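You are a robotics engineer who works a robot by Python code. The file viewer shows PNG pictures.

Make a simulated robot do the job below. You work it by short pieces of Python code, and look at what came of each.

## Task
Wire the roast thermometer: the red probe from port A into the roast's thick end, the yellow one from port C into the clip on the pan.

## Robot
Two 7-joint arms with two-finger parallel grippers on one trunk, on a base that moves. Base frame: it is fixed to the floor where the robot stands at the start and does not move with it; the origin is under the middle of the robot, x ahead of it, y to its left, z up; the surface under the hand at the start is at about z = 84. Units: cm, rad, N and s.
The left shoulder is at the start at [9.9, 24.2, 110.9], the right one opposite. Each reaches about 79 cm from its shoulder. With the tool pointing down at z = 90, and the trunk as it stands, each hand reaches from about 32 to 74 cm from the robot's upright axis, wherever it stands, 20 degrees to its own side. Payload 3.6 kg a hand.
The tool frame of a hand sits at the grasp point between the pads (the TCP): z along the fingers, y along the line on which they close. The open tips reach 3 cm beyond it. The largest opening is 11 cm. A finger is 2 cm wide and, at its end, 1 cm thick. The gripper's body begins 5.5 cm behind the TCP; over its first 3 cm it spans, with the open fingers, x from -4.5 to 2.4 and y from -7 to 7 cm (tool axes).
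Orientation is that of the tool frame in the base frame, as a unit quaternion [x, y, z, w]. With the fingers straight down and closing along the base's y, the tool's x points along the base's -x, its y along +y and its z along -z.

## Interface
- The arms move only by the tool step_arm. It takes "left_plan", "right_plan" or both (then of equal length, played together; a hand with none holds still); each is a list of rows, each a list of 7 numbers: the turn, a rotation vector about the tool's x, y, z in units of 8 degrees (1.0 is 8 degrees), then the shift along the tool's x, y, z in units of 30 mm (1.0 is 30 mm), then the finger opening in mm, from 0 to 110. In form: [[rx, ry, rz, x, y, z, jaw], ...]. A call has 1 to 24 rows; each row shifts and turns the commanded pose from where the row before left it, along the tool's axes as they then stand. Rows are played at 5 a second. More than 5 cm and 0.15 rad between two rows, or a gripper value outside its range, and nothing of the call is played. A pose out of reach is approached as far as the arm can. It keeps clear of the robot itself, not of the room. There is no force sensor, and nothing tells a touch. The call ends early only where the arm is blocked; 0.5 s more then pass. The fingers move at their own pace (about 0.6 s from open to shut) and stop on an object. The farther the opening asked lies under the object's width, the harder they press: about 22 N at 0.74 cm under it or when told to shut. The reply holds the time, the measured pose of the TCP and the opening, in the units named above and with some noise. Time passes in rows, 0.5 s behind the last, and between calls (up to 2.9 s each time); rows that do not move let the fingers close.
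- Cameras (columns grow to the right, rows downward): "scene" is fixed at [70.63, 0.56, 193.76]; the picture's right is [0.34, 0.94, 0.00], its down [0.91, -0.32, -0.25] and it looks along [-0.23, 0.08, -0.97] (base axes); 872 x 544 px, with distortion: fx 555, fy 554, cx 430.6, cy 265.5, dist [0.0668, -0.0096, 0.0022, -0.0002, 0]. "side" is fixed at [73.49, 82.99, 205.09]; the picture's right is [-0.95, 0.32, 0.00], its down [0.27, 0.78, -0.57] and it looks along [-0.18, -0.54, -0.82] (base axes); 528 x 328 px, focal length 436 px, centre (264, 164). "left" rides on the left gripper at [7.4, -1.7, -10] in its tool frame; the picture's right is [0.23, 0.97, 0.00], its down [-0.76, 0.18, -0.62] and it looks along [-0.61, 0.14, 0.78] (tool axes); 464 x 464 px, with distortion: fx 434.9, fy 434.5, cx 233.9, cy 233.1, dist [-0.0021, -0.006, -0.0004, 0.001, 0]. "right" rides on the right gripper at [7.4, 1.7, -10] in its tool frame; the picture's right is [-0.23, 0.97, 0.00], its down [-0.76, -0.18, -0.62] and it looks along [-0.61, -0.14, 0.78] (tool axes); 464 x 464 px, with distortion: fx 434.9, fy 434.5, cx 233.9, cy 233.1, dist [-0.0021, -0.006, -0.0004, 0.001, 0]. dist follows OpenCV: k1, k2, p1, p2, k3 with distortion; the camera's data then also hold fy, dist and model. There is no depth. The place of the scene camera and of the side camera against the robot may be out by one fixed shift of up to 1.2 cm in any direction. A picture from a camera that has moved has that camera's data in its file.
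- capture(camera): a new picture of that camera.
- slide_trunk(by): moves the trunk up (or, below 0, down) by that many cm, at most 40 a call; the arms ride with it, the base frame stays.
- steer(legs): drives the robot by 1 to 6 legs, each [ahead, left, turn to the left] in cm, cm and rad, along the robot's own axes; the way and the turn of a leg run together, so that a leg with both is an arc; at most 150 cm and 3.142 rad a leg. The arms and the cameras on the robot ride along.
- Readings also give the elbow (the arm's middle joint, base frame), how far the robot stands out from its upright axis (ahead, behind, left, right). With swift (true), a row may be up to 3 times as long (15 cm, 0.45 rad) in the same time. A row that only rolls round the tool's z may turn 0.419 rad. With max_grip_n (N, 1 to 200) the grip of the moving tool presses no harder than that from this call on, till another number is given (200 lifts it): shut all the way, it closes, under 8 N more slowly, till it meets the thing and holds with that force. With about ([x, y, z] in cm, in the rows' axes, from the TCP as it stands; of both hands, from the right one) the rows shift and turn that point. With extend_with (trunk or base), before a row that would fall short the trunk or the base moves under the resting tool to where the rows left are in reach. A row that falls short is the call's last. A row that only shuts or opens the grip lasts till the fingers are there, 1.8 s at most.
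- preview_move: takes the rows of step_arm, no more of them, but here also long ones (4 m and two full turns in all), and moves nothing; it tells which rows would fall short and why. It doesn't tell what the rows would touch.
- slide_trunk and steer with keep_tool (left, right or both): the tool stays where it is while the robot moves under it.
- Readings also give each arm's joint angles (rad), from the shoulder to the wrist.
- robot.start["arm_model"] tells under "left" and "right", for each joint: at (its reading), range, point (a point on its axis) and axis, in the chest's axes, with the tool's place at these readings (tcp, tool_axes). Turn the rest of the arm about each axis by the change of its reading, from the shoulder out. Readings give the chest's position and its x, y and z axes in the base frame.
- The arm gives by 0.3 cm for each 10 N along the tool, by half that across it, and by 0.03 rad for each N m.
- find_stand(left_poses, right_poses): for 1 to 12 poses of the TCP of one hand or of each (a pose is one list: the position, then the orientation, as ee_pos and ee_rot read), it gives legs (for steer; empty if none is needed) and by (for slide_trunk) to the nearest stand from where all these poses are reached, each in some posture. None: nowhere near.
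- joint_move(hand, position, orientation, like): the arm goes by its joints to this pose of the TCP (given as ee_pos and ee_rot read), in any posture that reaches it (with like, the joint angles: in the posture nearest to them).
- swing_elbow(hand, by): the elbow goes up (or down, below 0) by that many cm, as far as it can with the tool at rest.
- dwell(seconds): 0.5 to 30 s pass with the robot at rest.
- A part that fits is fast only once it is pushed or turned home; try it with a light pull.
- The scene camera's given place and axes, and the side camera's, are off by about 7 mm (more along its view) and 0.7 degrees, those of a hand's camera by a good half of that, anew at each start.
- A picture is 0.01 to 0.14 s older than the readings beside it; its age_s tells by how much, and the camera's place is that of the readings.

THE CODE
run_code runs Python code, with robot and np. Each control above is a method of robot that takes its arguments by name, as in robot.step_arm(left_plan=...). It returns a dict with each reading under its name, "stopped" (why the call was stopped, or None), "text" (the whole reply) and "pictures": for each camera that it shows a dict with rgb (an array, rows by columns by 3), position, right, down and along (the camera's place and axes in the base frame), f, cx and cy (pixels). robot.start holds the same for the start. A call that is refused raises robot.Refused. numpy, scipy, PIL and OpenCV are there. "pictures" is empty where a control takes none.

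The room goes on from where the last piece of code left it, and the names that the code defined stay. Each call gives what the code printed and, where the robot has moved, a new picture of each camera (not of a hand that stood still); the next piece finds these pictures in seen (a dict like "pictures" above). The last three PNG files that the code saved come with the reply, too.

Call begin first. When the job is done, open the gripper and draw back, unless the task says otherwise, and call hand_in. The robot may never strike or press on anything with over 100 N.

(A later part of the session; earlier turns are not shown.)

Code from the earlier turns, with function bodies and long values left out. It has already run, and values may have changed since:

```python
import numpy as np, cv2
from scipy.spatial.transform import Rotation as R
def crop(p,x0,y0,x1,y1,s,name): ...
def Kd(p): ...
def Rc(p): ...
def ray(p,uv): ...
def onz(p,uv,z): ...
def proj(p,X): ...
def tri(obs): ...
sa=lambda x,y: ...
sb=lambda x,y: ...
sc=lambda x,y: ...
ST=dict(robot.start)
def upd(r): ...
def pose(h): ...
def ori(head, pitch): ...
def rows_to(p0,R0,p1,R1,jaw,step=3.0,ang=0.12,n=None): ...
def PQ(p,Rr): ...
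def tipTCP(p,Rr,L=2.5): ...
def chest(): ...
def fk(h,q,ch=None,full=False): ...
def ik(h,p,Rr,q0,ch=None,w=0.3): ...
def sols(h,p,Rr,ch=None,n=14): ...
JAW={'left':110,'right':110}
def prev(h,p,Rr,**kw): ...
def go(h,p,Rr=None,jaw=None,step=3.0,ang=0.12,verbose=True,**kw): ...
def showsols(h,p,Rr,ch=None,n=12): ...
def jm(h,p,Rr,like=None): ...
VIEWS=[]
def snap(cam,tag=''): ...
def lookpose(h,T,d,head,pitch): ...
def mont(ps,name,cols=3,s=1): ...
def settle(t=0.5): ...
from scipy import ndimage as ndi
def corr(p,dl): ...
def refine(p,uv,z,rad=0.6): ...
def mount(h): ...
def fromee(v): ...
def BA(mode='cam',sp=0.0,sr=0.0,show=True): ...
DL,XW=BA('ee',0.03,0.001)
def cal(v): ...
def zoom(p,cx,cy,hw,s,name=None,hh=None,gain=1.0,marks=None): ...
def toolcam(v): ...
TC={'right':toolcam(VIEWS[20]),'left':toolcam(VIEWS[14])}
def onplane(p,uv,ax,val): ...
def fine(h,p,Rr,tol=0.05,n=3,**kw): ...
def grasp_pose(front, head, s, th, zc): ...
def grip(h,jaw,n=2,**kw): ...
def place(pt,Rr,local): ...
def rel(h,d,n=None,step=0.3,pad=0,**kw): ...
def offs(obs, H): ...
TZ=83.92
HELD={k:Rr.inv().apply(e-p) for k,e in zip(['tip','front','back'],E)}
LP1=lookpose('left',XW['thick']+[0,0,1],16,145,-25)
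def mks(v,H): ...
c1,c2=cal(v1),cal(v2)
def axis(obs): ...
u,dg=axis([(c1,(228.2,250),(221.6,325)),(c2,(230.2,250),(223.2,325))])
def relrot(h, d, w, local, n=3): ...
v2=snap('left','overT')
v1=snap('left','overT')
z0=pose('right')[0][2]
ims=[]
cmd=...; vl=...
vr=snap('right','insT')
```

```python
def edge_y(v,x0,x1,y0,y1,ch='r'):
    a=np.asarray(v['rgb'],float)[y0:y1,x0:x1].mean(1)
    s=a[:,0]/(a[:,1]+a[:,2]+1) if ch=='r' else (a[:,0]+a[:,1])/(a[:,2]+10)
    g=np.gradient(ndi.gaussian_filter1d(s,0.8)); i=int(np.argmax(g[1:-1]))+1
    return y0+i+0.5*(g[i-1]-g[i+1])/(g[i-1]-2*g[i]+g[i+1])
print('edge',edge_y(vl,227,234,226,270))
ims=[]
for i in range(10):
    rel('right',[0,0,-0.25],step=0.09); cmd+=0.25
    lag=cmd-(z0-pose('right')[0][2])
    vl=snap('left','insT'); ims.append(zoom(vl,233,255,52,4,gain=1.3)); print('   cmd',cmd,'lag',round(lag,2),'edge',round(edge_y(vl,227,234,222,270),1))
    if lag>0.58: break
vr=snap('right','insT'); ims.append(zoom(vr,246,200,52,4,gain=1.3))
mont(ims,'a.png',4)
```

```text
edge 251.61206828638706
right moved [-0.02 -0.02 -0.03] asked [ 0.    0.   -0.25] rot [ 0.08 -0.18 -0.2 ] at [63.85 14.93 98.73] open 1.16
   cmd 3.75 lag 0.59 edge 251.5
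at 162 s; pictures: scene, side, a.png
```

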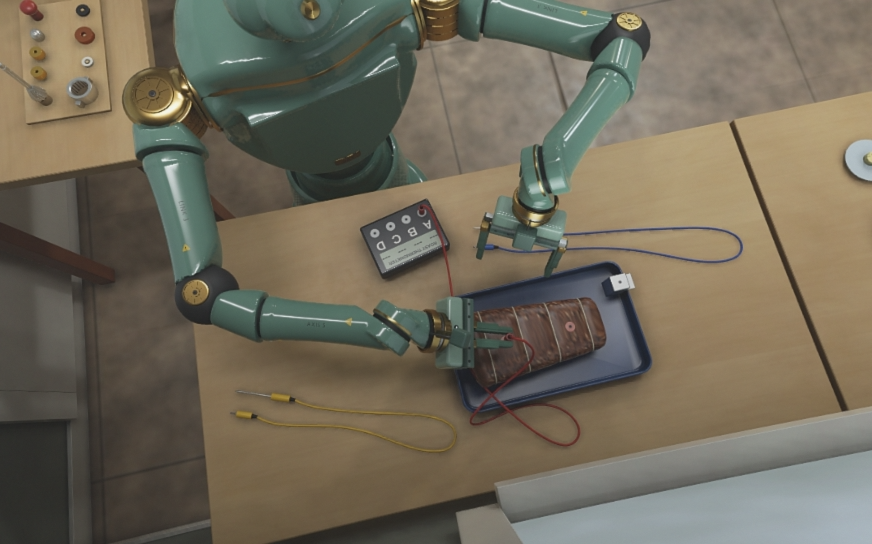

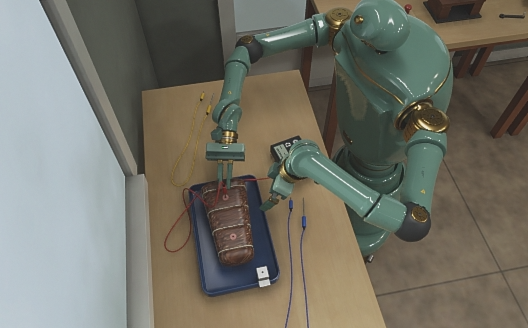

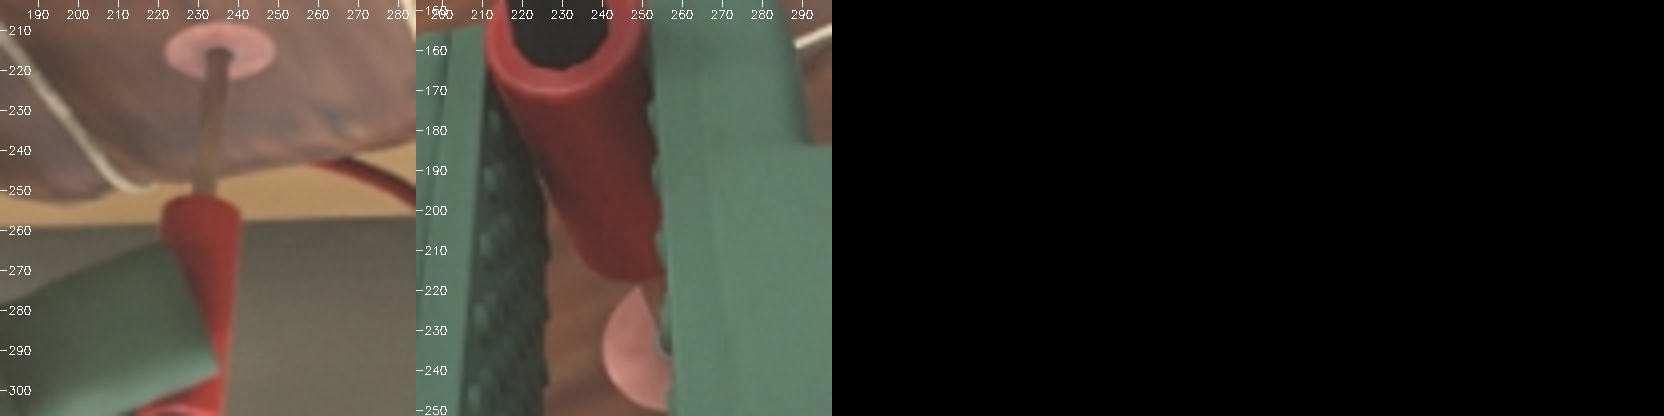

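```python
ims=[]
for i in range(1):
    rel('right',[0,0,-0.2],step=0.07,pad=2); cmd+=0.2
    lag=cmd-(z0-pose('right')[0][2])
    vl=snap('left','insT'); ims.append(zoom(vl,233,260,60,6,gain=1.3)); print('   cmd',cmd,'lag',round(lag,2),'edge',round(edge_y(vl,227,234,222,270),1))
vr=snap('right','insT'); ims.append(zoom(vr,246,195,60,6,gain=1.3))
mont(ims,'a.png',2)
c=cal(vl); H=XW['thick']; u0=proj(c,H)
for h in (2.5,2.8,3.0,3.2): print(h,proj(c,H+[0,0,h]+0.62*np.array([-0.82,0.57,0]))-u0+[235,216])
```

```text
right moved [-0.13 -0.08 -0.06] asked [ 0.   0.  -0.2] rot [ 0.4  -0.23  0.11] at [63.72 14.85 98.67] open 1.16
   cmd 3.95 lag 0.73 edge 251.3
2.5 [233.56 246.2 ]
2.8 [233.13 250.54]
3.0 [232.84 253.45]
3.2 [232.55 256.38]
at 163 s; pictures: scene, side, a.png
```

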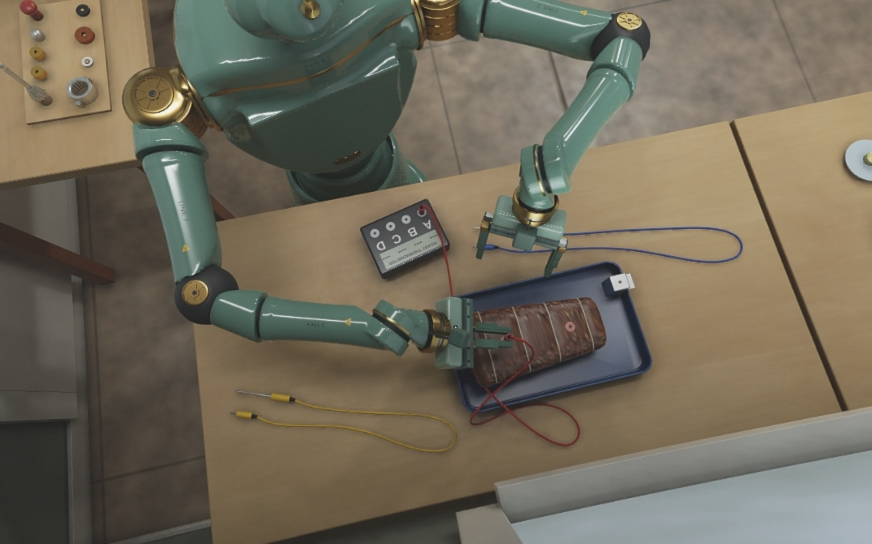

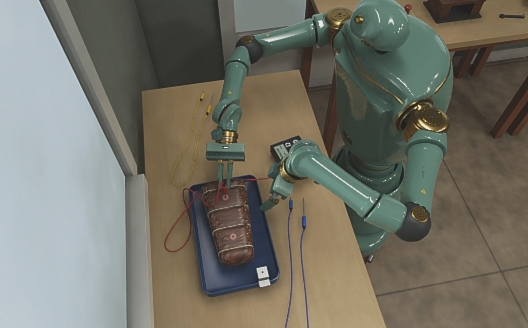

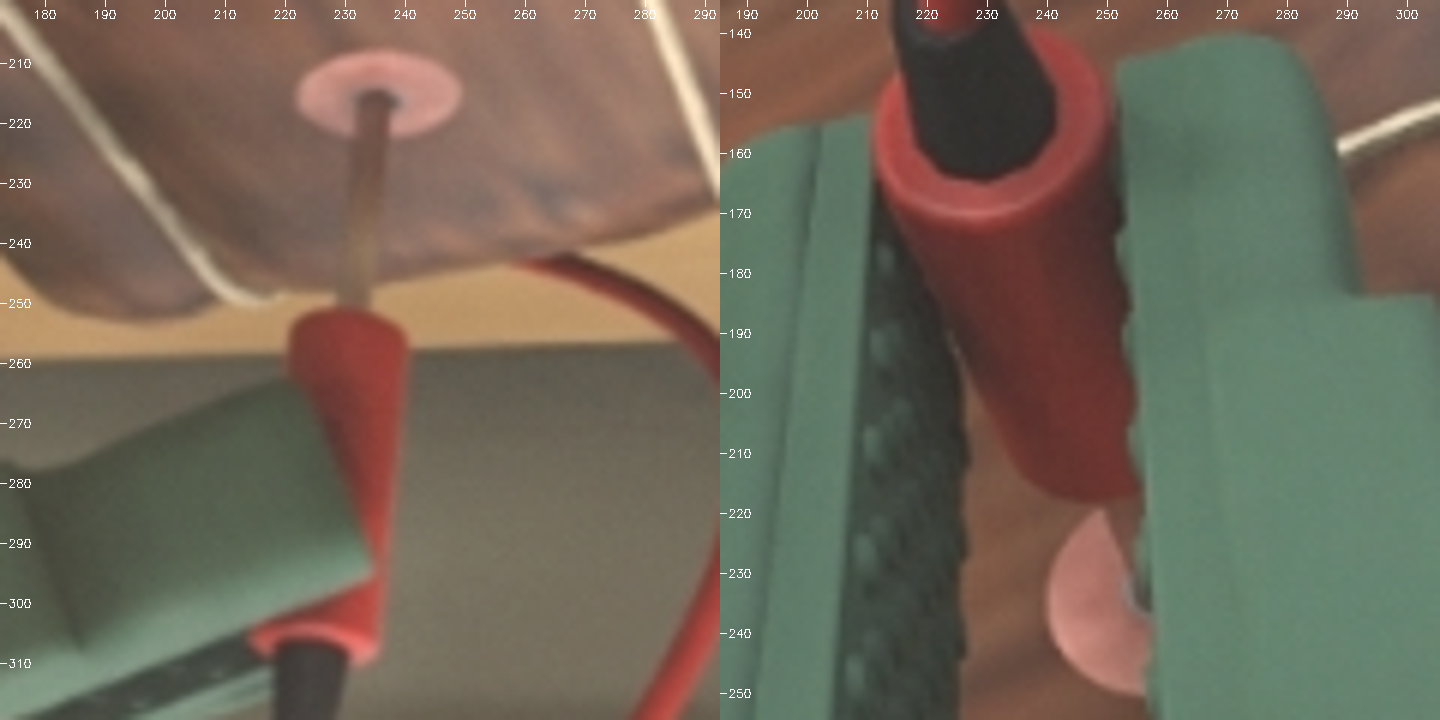

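```python
for d in (0.55,0.15,0.12,0.1):
    rel('right',[0,0,d],step=0.1); cmd-=d
    lag=cmd-(z0-pose('right')[0][2])
    vl=snap('left','insT'); e=edge_y(vl,227,234,222,270); print('   cmd',round(cmd,2),'lag',round(lag,2),'edge',round(e,1))
    if e>252.8: break
zoom(vl,233,260,60,6,'a.png',gain=1.3)
```

```text
right moved [0.03 0.03 0.02] asked [0.   0.   0.55] rot [-0.23  0.15 -0.04] at [63.75 14.88 98.69] open 1.16
   cmd 3.4 lag 0.2 edge 251.2
right moved [ 0.14  0.05 -0.01] asked [0.   0.   0.15] rot [-0.28  0.12  0.04] at [63.89 14.93 98.68] open 1.16
   cmd 3.25 lag 0.04 edge 251.6
right moved [0.02 0.02 0.02] asked [0.   0.   0.12] rot [-0.09  0.13 -0.02] at [63.91 14.95 98.7 ] open 1.16
   cmd 3.13 lag -0.06 edge 251.6
right moved [0.   0.01 0.01] asked [0.  0.  0.1] rot [-0.11  0.05  0.11] at [63.91 14.96 98.71] open 1.16
   cmd 3.03 lag -0.15 edge 251.9
at 166 s; pictures: scene, side, a.png
```

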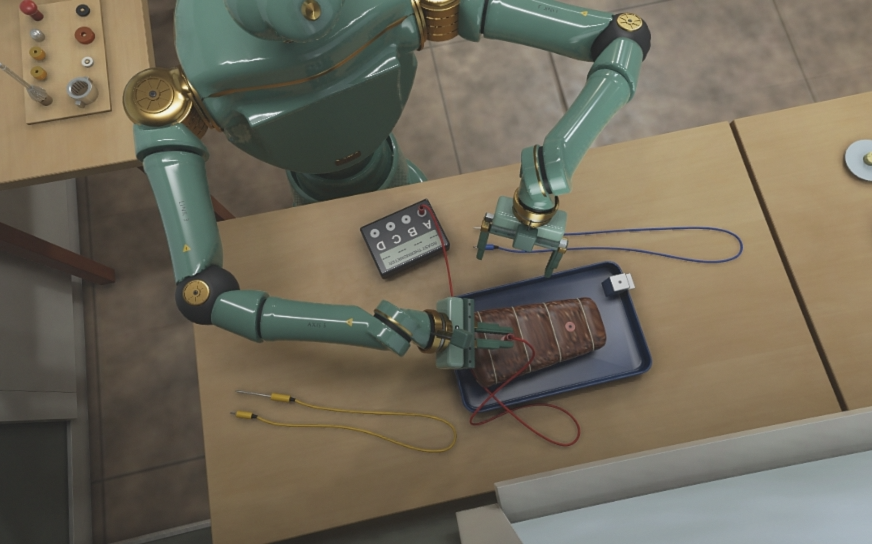

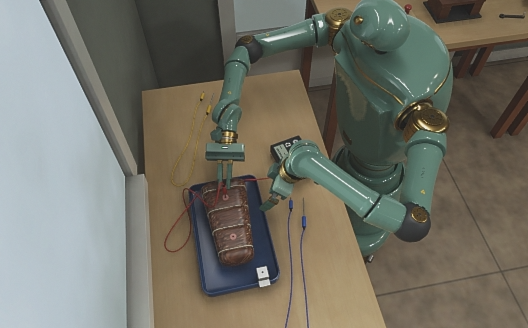

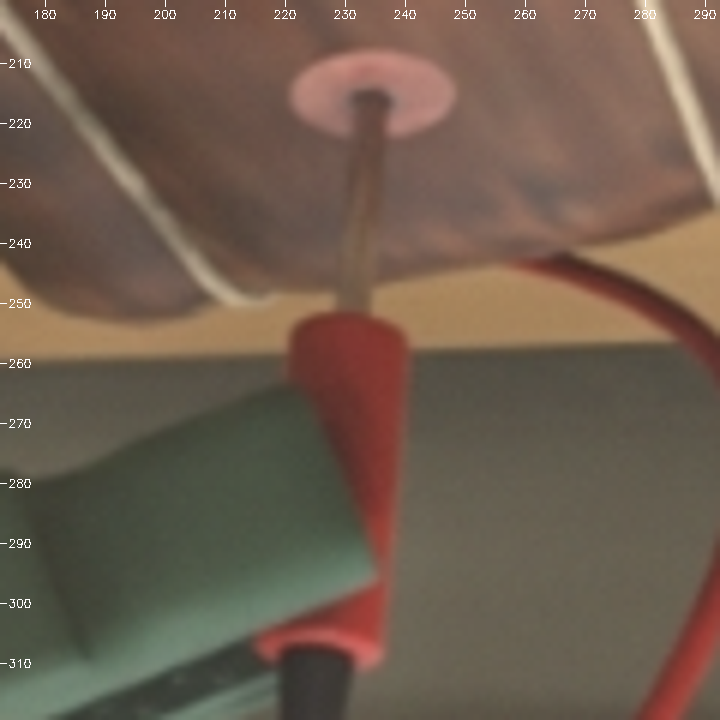

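```python
rel('right',[0,0,-0.55],step=0.12); vl=snap('left','insT'); print(edge_y(vl,227,234,222,270))
rel('right',[0,0,0.33],step=0.12)
grip('right',30,3); vl=snap('left','relT'); print(edge_y(vl,227,234,222,270))
p,Rr=pose('right'); f=np.array([np.cos(np.radians(70)),np.sin(np.radians(70)),0])
r=go('right',p-6*f+[0,0,3],Rr,step=1.0)
r=go('right',p-14*f+[0,0,12],Rr,step=2.5)
vl2=snap('left','relT'); print(edge_y(vl2,227,234,222,270))
mont([zoom(vl,233,260,70,5,gain=1.3),zoom(vl2,233,260,70,5,gain=1.3)],'a.png',2)
```

```text
right moved [-0.03 -0.04 -0.01] asked [ 0.    0.   -0.55] rot [ 0.24 -0.14 -0.17] at [63.88 14.92 98.7 ] open 1.16
251.8262682825411
right moved [0.   0.03 0.  ] asked [0.   0.   0.33] rot [-0.11 -0.01 -0.11] at [63.88 14.95 98.7 ] open 1.16
right open 2.99 [63.93, 15.16, 98.62]
251.90266065746076
right at [ 62.04   9.38 101.4 ] err [ 0.16 -0.14 -0.22] rot err [-0.07 -0.    0.17] open 2.99 q [ 1.74  0.47 -1.5   1.56 -1.74  0.62 -0.22]
right at [ 59.05   1.89 110.66] err [-0.09 -0.11  0.04] rot err [0. 0. 0.] open 2.99 q [ 1.88  0.71 -1.42  1.76 -1.61  0.79 -0.28]
252.76755755353008
at 173 s; pictures: scene, right, side, a.png
```

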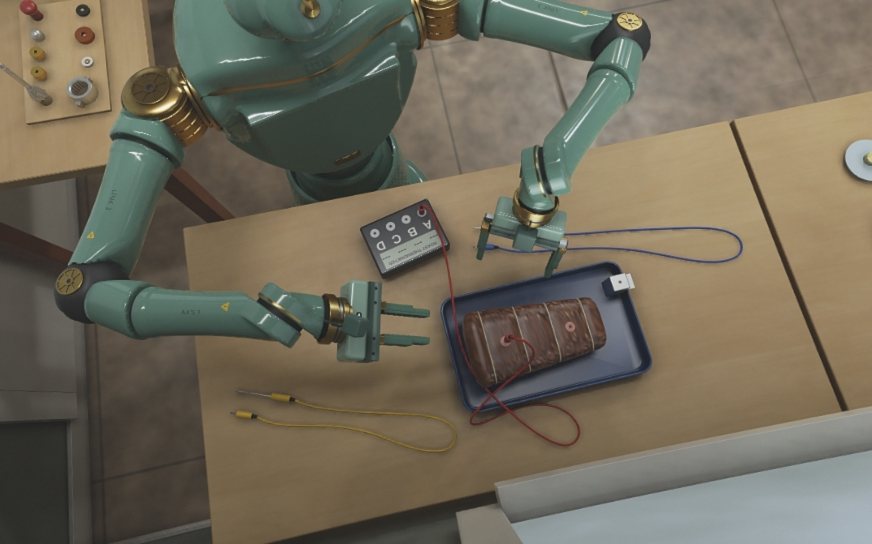

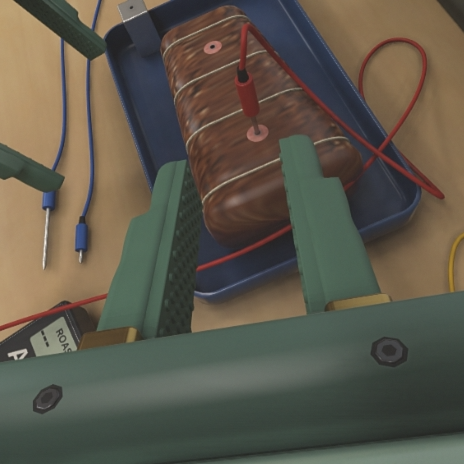

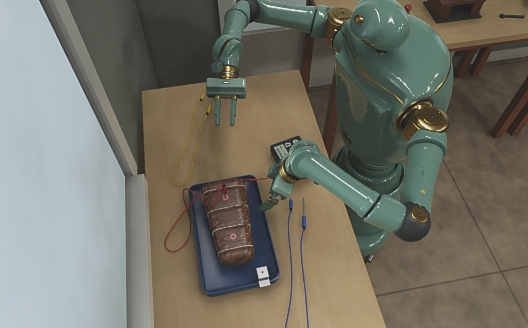

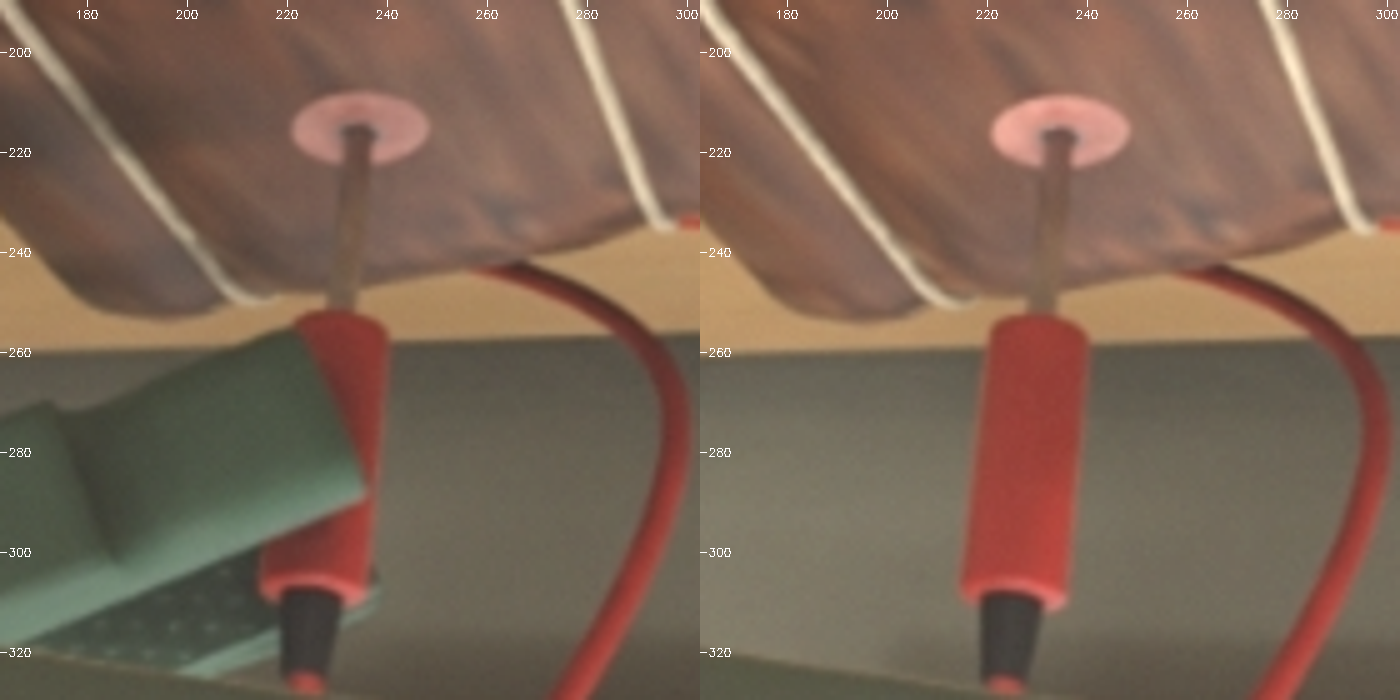

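```python
r=go('left',[48,32,110],ori(100,-15))
ps=[]
r=go('right',[58,-20,106],ori(50,50),jaw=100)
for (T,d,hd,pt) in [([58.5,-31,84.5],12,10,35),([58.5,-31,84.5],10,60,20)]:
    p,Rr=lookpose('right',T,d,hd,pt)
    r=go('right',p,Rr,jaw=100)
    if r.get('stopped'): break
    settle(); ps.append(snap('right','leads')); print(len(VIEWS)-1,ST['right_elbow'])
mont(ps,'a.png',2,1.6)
```

```text
left at [ 47.76  31.99 110.05] err [-0.24 -0.01  0.05] rot err [-0.6   0.22  0.11] open 11.01 q [ 2.16  0.98 -1.52  1.66 -1.86  2.11  1.7 ]
right at [ 57.95 -20.05 105.87] err [-0.05 -0.05 -0.13] rot err [0.44 0.02 0.09] open 9.97 q [ 1.95  1.25 -1.51  1.99 -1.68  1.   -0.3 ]
right at [ 59.49 -32.58  96.49] err [ 0.14 -0.01  0.12] rot err [-0.14  0.19 -0.06] open 9.97 q [ 1.86  1.33 -1.62  1.97 -2.26  1.26  0.31]
88 [25.71, -51.97, 112.08]
right at [ 61.21 -29.29  93.9 ] err [-0.02 -0.2  -0.03] rot err [ 0.18 -0.15  0.36] open 9.97 q [ 1.86  1.08 -1.66  1.55 -1.79  1.47 -0.95]
89 [32.02, -47.66, 112.39]
at 181 s; pictures: scene, right, left, side, a.png
```

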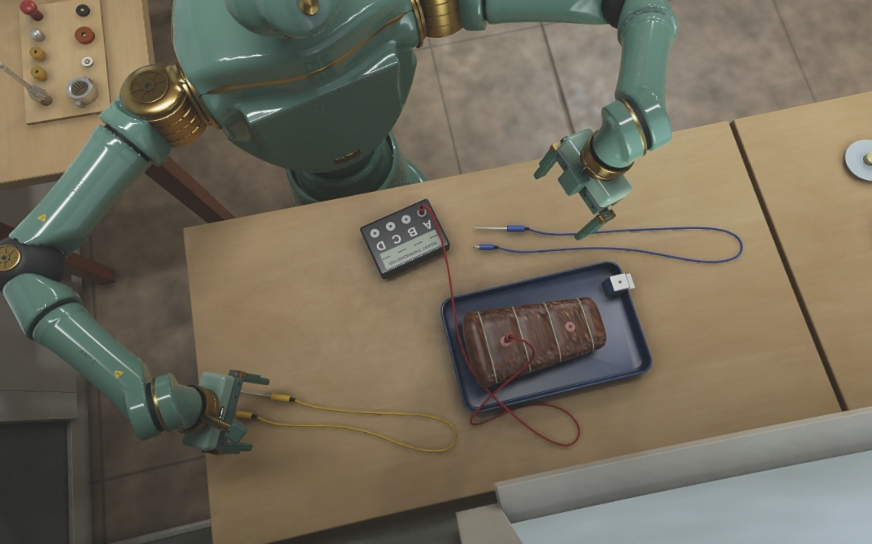

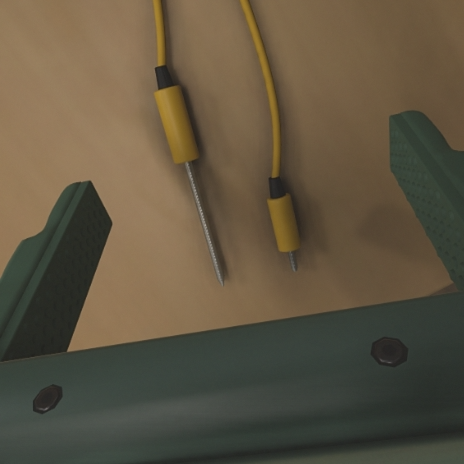

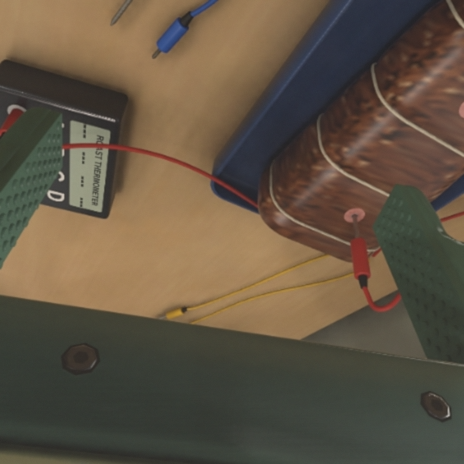

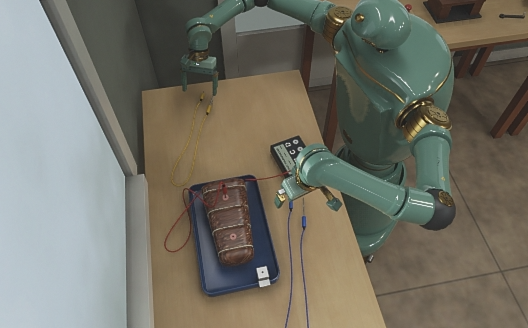

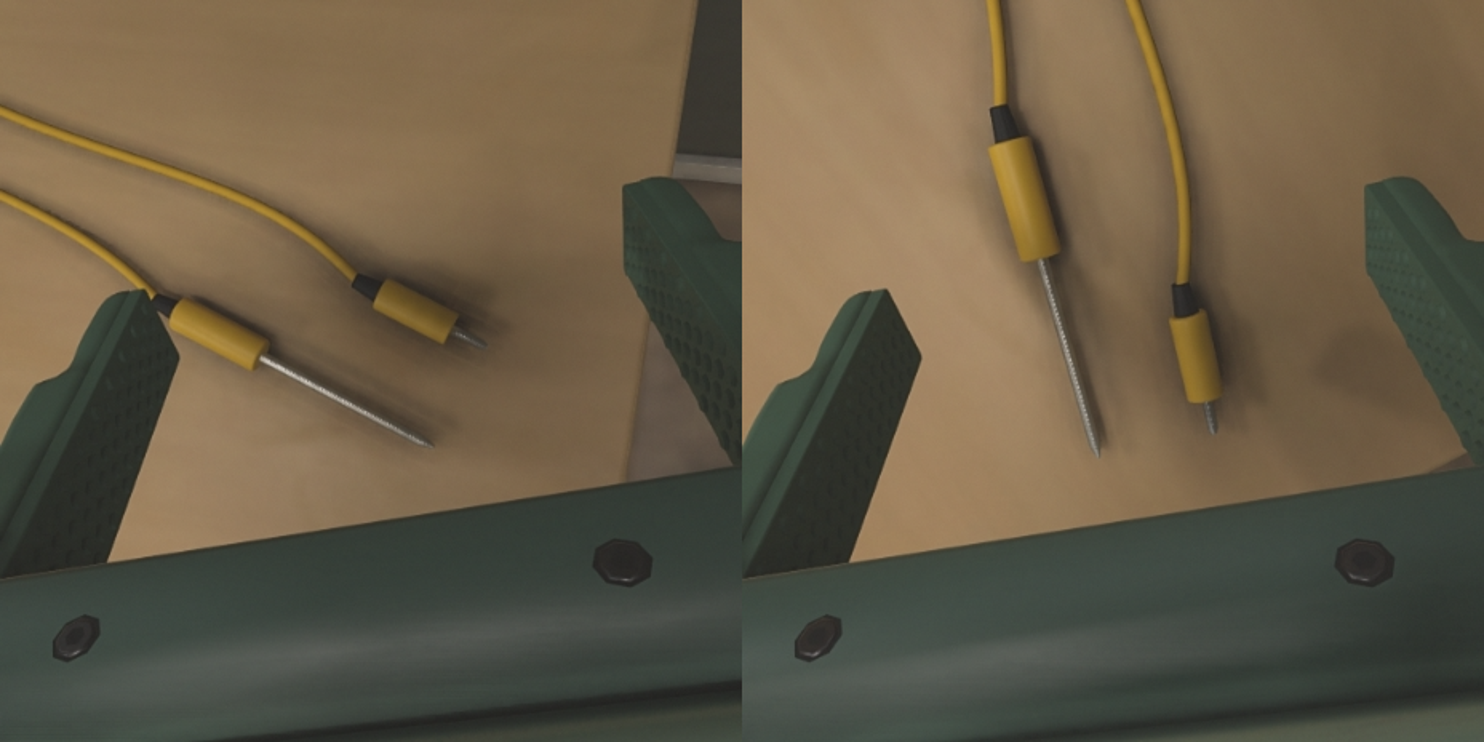

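```python
a,b=cal(VIEWS[88]),cal(VIEWS[89])
mont([zoom(a,263,195,50,7,gain=1.5),zoom(b,284,225,50,7,gain=1.5)],'a.png',2)
for nm,ua,ub in [('tip',(305,216),(295,271)),('front',(284,205),(290.5,248)),('back',(238,182),(279,196))]:
    print(nm,tri([(a,ua),(b,ub)]),onz(a,ua,84.5),onz(b,ub,84.5))
```

```text
tip (array([ 59.32, -34.81,  84.51]), [0.02, 0.02]) [ 59.31 -34.81  84.5 ] [ 59.34 -34.83  84.5 ]
front (array([ 59.97, -33.66,  84.47]), [0.03, 0.03]) [ 59.95 -33.64  84.5 ] [ 60.   -33.66  84.5 ]
back (array([ 61.34, -31.09,  84.54]), [0.05, 0.05]) [ 61.3  -31.06  84.5 ] [ 61.38 -31.12  84.5 ]
at 181 s; pictures: a.png
```

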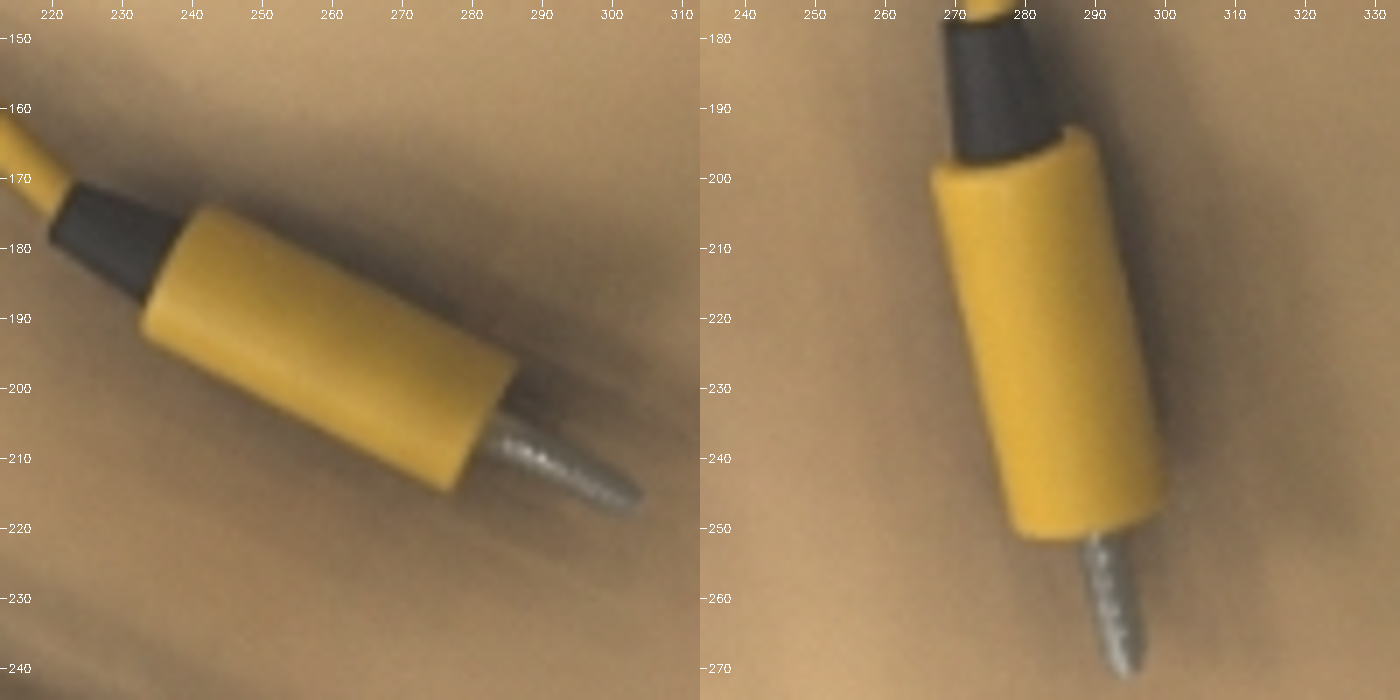

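```python
E=np.array([tri([(a,ua),(b,ub)])[0] for ua,ub in [((304.5,216),(294.7,271)),((281.5,205.3),(289.5,248)),((237.7,182.7),(278.5,196))]]); print(E)
E[:,2]=84.5
hd=np.degrees(np.arctan2(*(E[2]-E[0])[[1,0]])); print(hd)
pg,Rg=grasp_pose(E[1],hd,2.25,28,TZ+0.06); print(pg)
r=go('right',pg+[1,2,7],Rg,jaw=30)
r=fine('right',pg+[0,0,1.5],Rg,step=1.5,n=2); settle(); v=snap('right','pre')
zoom(v,232,160,90,5,'a.png',gain=1.6,marks=proj(cal(v),E))
```

```text
[[ 59.33 -34.78  84.57]
 [ 59.97 -33.53  84.73]
 [ 61.31 -31.07  84.52]]
61.889182786270965
[ 61.28 -31.08  87.06]
right at [ 62.24 -29.27  93.97] err [-0.04 -0.19 -0.09] rot err [ 0.07  0.08 -0.27] open 2.98 q [ 2.06  0.52 -2.16  1.1  -2.11  2.14 -1.24]
right at [ 61.39 -31.24  88.36] err [ 0.11 -0.16 -0.2 ] rot err [0.03 0.09 0.1 ] open 2.98 n 2 q [ 1.96  0.58 -2.14  1.15 -2.13  2.02 -1.15] elbow [40.89, -35.39, 114.72]
at 185 s; pictures: scene, right, side, a.png
```

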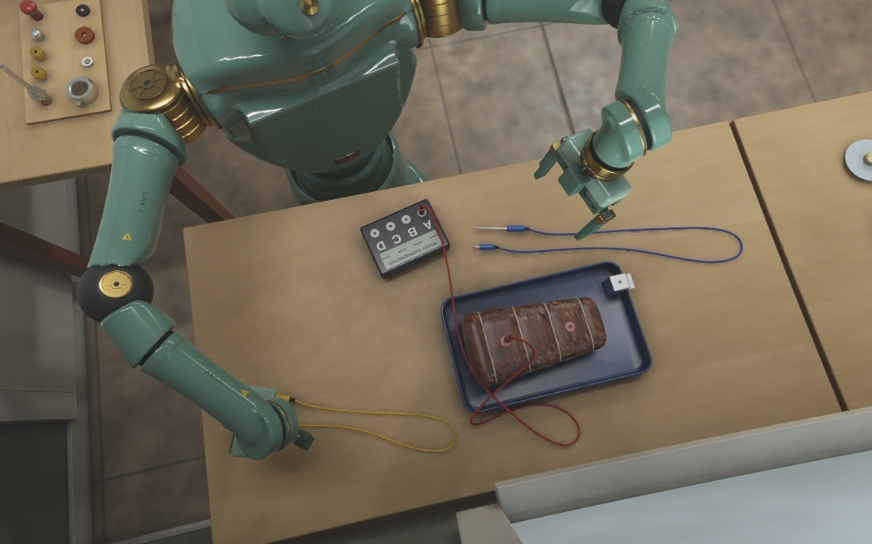

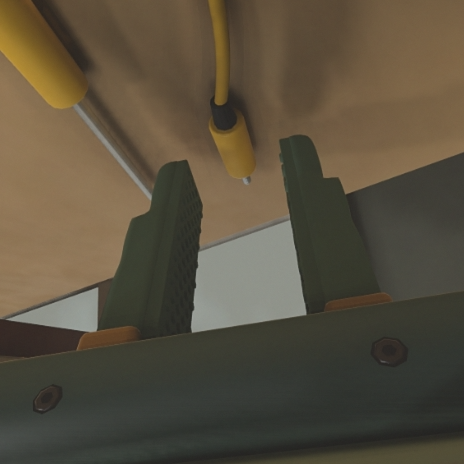

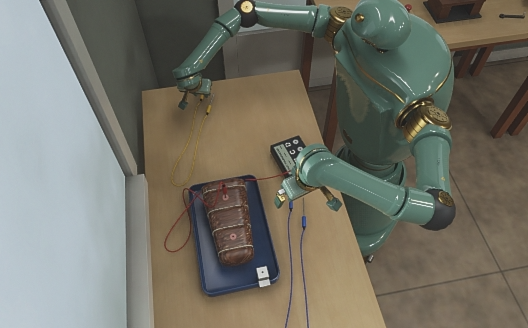

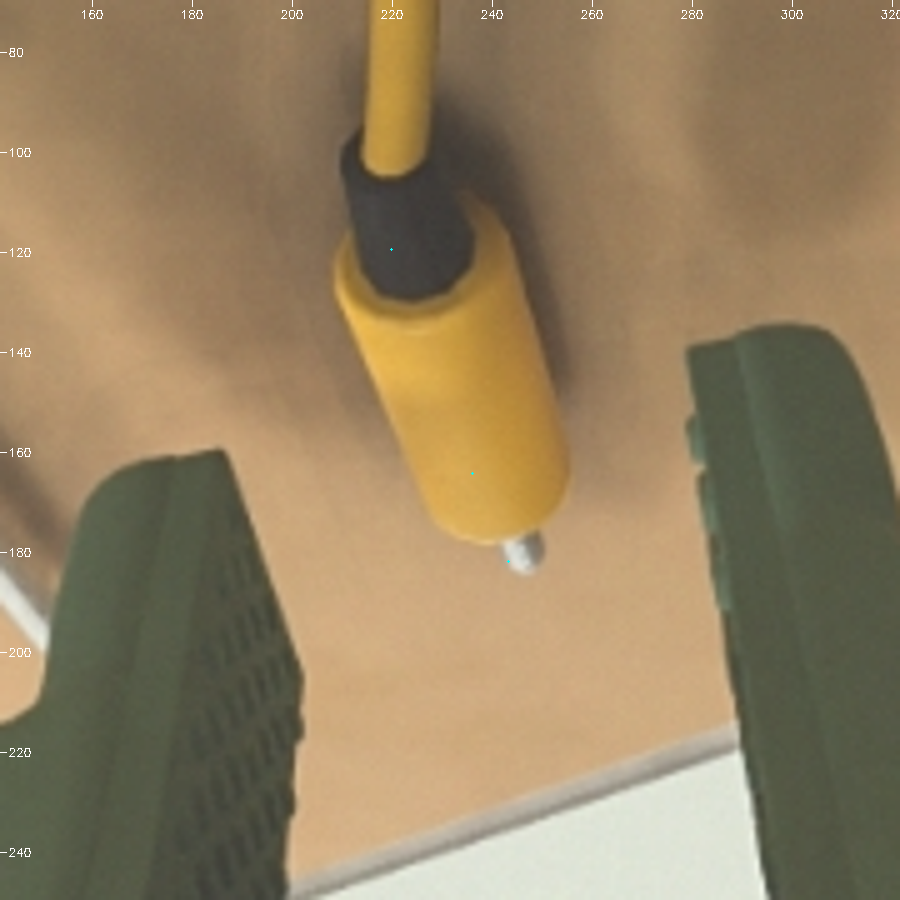

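```python
dy=Rg.apply([0,0.1,0]); E=E+dy; pg=pg+dy
r=go('right',pg+[0,0,0.5],Rg,step=0.5); r=fine('right',pg+[0,0,0.0],Rg,step=0.3,n=2)
v0=snap('right','pre')
grip('right',16); grip('right',0,4)
v=snap('right','grasp')
p,Rr=pose('right')
HELD={k:Rr.inv().apply(e-p) for k,e in zip(['tip','front','back'],E)}; print(HELD)
r=go('right',p+[0,0,4],Rg,step=1.0); v1=snap('right','held')
mont([zoom(x,240,185,60,5,gain=1.8,marks=proj(TC['right'],list(HELD.values()))) for x in (v0,v,v1)],'a.png',3)
```

```text
right at [ 61.38 -30.88  87.66] err [0.01 0.25 0.1 ] rot err [-0.12 -0.36 -0.48] open 2.98 q [ 1.94  0.57 -2.13  1.15 -2.13  2.   -1.12]
right at [ 61.35 -31.06  87.19] err [-0.02  0.07  0.13] rot err [ 0.09 -0.    0.11] open 2.98 n 2 q [ 1.93  0.57 -2.13  1.13 -2.13  1.99 -1.14] elbow [41.34, -35.36, 113.68]
right open 1.6 [61.44, -31.1, 87.01]
right open 1.08 [61.36, -31.06, 87.13]
{'tip': array([-2.51,  0.05,  4.31]), 'front': array([-1.27,  0.04,  3.65]), 'back': array([1.2 , 0.06, 2.34])}
right at [ 61.29 -31.28  90.84] err [-0.07 -0.22 -0.29] rot err [-0.02 -0.04  0.19] open 1.07 q [ 2.02  0.59 -2.16  1.17 -2.12  2.05 -1.18]
at 191 s; pictures: scene, right, side, a.png
```

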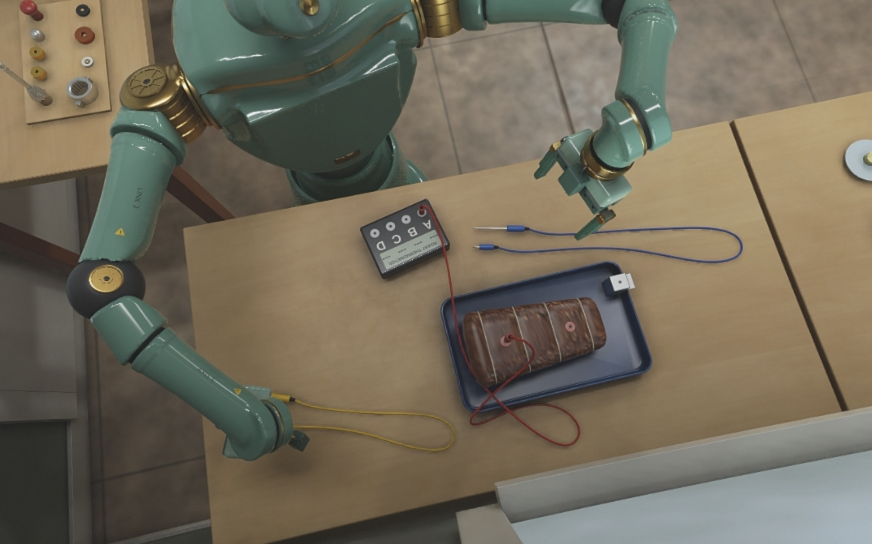

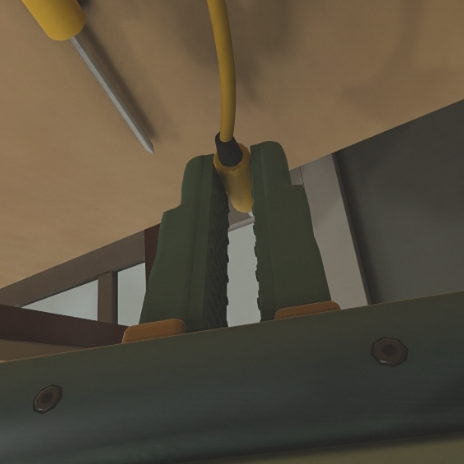

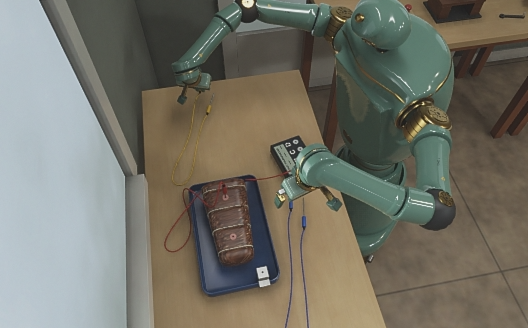

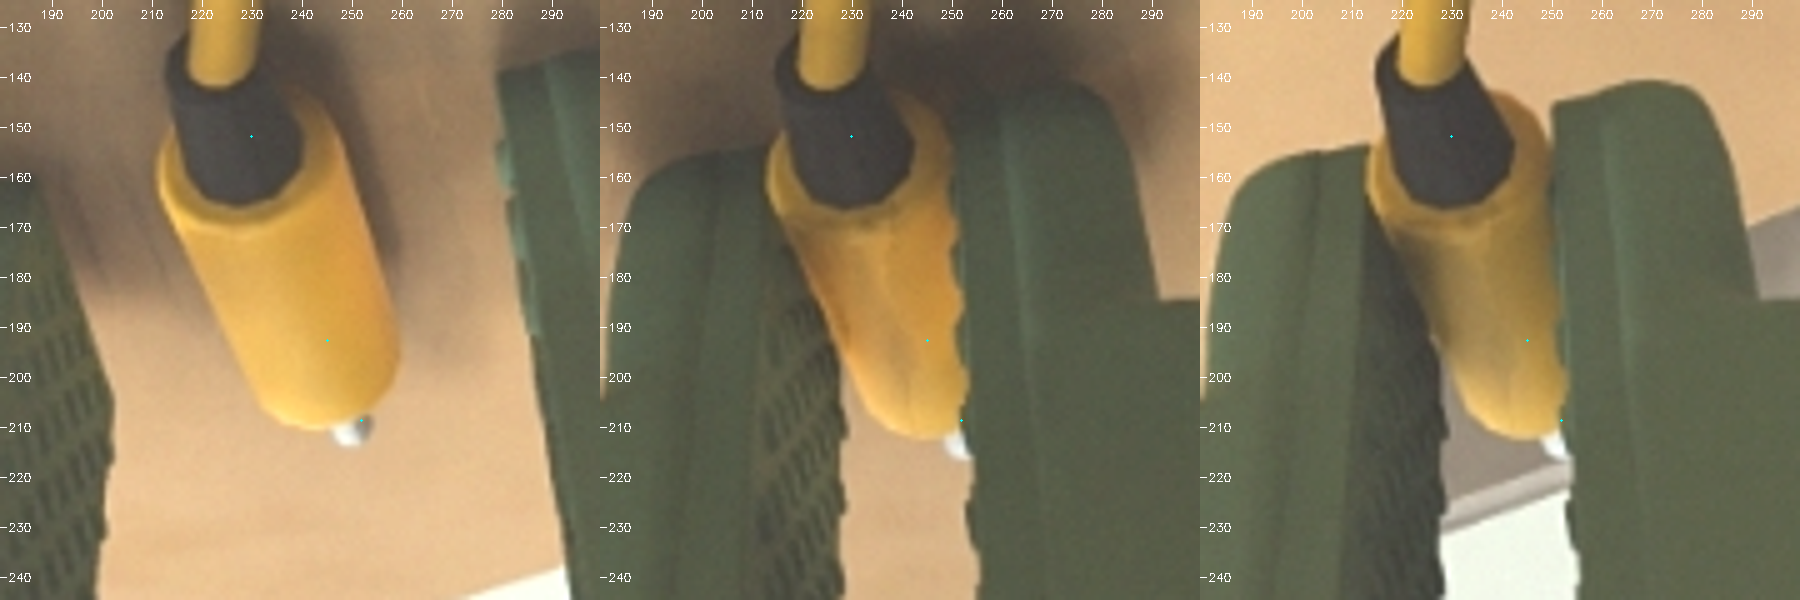

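```python
for k in HELD: HELD[k]=HELD[k]*[1,0,1]+[-0.07,0,-0.13]
r=go('right',[61,-26,99],ori(70,5),step=2,ang=0.1)
r=go('right',[54,-16,103],ori(95,62),step=2,ang=0.1)
r=upd(robot.steer(legs=[[-4,0.4,-0.10]],keep_tool='right')); print(ST['robot x, y, heading'],ST['right_ee_pos'],ST['left_ee_pos'],ST['right_joint angles'],ST['right_elbow'])
RC_=ori(97,62)
pC=place(XW['C']+[0,0,3],RC_,HELD['tip']); print(pC)
r=go('right',[41,-4,100],RC_,step=2)
r=go('right',pC,RC_,step=1.5); print(ST['right_elbow'])
p,Rr=lookpose('left',XW['C']+[0,0,1],18.5,62,-25); print(p)
r=go('left',p+[0,4,8],Rr); r=go('left',p,Rr); print(ST['left_elbow'])
settle(); v=snap('left','overC')
zoom(v,233,235,100,4,'a.png',gain=1.3,marks=mks(v,XW['C']))
```

```text
right at [ 61.14 -25.83  99.03] err [0.14 0.17 0.03] rot err [-0.11  0.16  0.03] open 1.07 q [ 2.08  0.86 -1.81  1.45 -1.91  1.82 -1.13]
right at [ 53.92 -16.17 103.04] err [-0.08 -0.17  0.04] rot err [ 0.03 -0.04 -0.2 ] open 1.07 q [ 1.65  1.12 -1.37  1.7  -1.02  1.3  -1.55]
[-3.78, -0.05, 0.0] [54.23, -15.9, 102.9] [46.99, 27.42, 110.0] [1.686, 0.817, -1.388, 1.372, -1.073, 1.443, -1.67] [29.45, -44.94, 109.63]
[36.11  2.39 95.52]
right at [ 40.84  -4.1  100.07] err [-0.16 -0.1   0.07] rot err [0.15 0.03 0.21] open 1.07 q [ 1.62  0.85 -1.44  2.01 -1.16  0.88 -1.09]
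right at [36.04  2.48 95.47] err [-0.07  0.09 -0.05] rot err [0.18 0.01 0.09] open 1.07 q [ 1.6   0.71 -1.59  2.13 -1.42  0.59 -0.72]
[31.56, -42.51, 106.45]
[41.15 20.45 97.67]
left at [ 41.1   24.4  105.72] err [-0.05 -0.05  0.05] rot err [-0.08 -0.28 -0.19] open 11.01 q [ 2.01  1.05 -1.48  1.83 -1.66  2.04  1.28]
left at [41.09 20.3  97.64] err [-0.06 -0.15 -0.03] rot err [0.15 0.18 0.22] open 11.01 q [ 1.81  0.99 -1.48  1.92 -1.69  1.78  1.46]
[25.5, 48.67, 112.04]
at 205 s; pictures: scene, right, left, side, a.png
```

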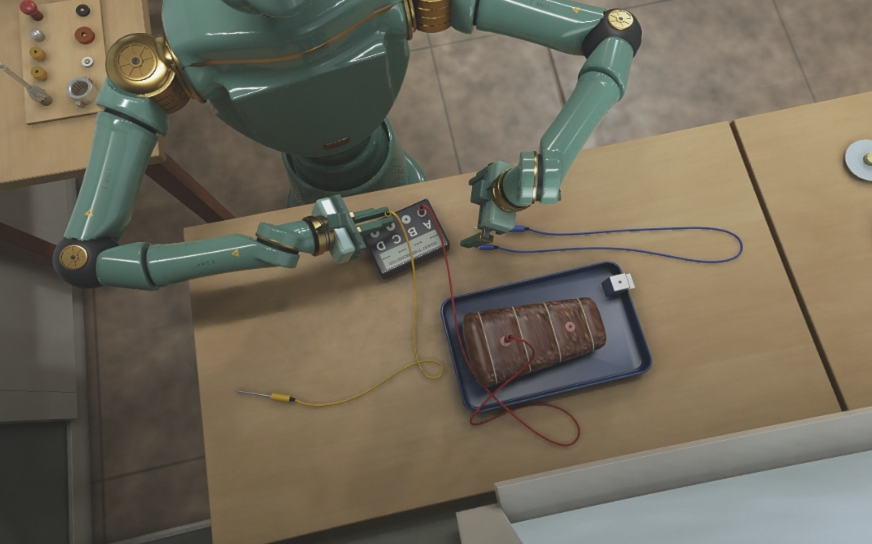

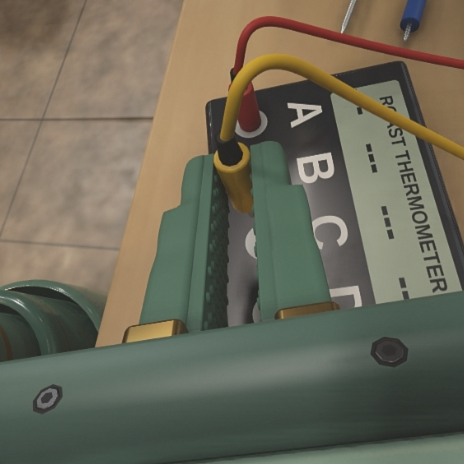

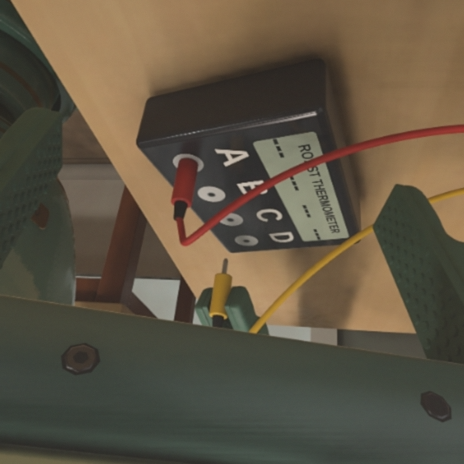

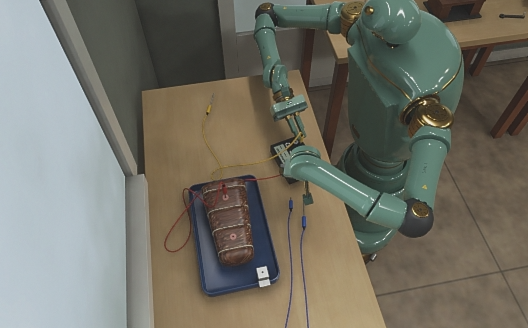

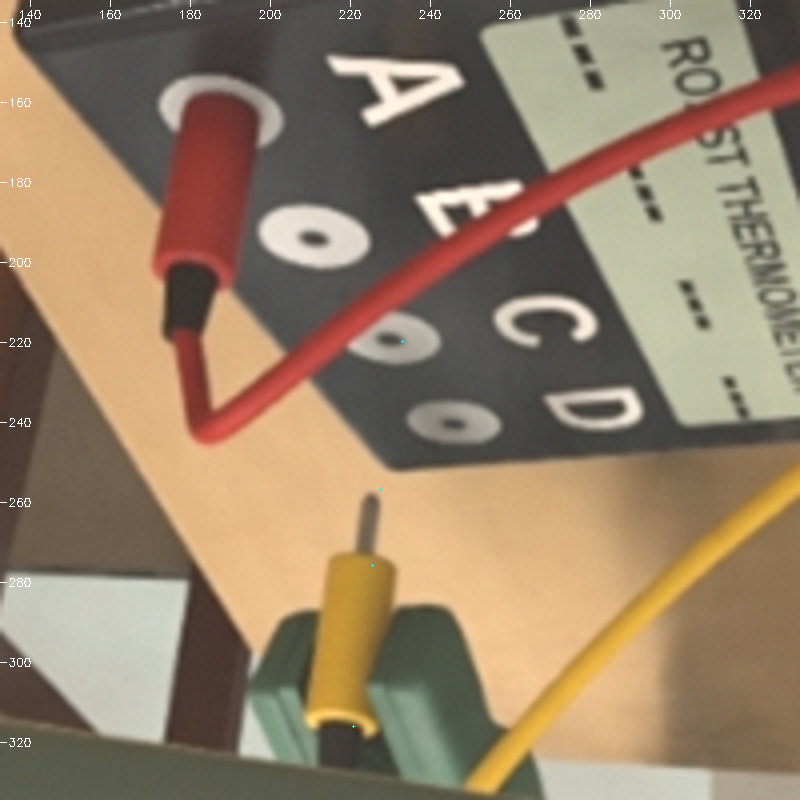

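```python
r=fine('right',place(XW['C']+[0,0,0.5],RC_,HELD['tip']),RC_,step=0.6,n=2); settle()
vl=snap('left','overC'); vr=snap('right','overC')
mk=mks(vl,XW['C']); mk2=mks(vr,XW['C']); print(mk,mk2)
mont([zoom(vl,230,240,40,9,gain=1.5,marks=mk),zoom(vr,250,205,40,9,gain=1.5,marks=mk2)],'a.png',2)
```

```text
right at [36.11  2.48 92.99] err [-0.    0.09 -0.03] rot err [-0.58 -0.19 -0.29] open 1.07 n 2 q [ 1.56  0.7  -1.63  2.11 -1.47  0.56 -0.73] elbow [30.88, -42.08, 105.31]
[[233.26 219.92]
 [232.91 225.19]
 [230.75 242.72]
 [226.18 279.83]] [[251.91 218.15]
 [250.98 212.07]
 [244.62 196.18]
 [228.56 156.02]]
at 208 s; pictures: scene, right, side, a.png
```

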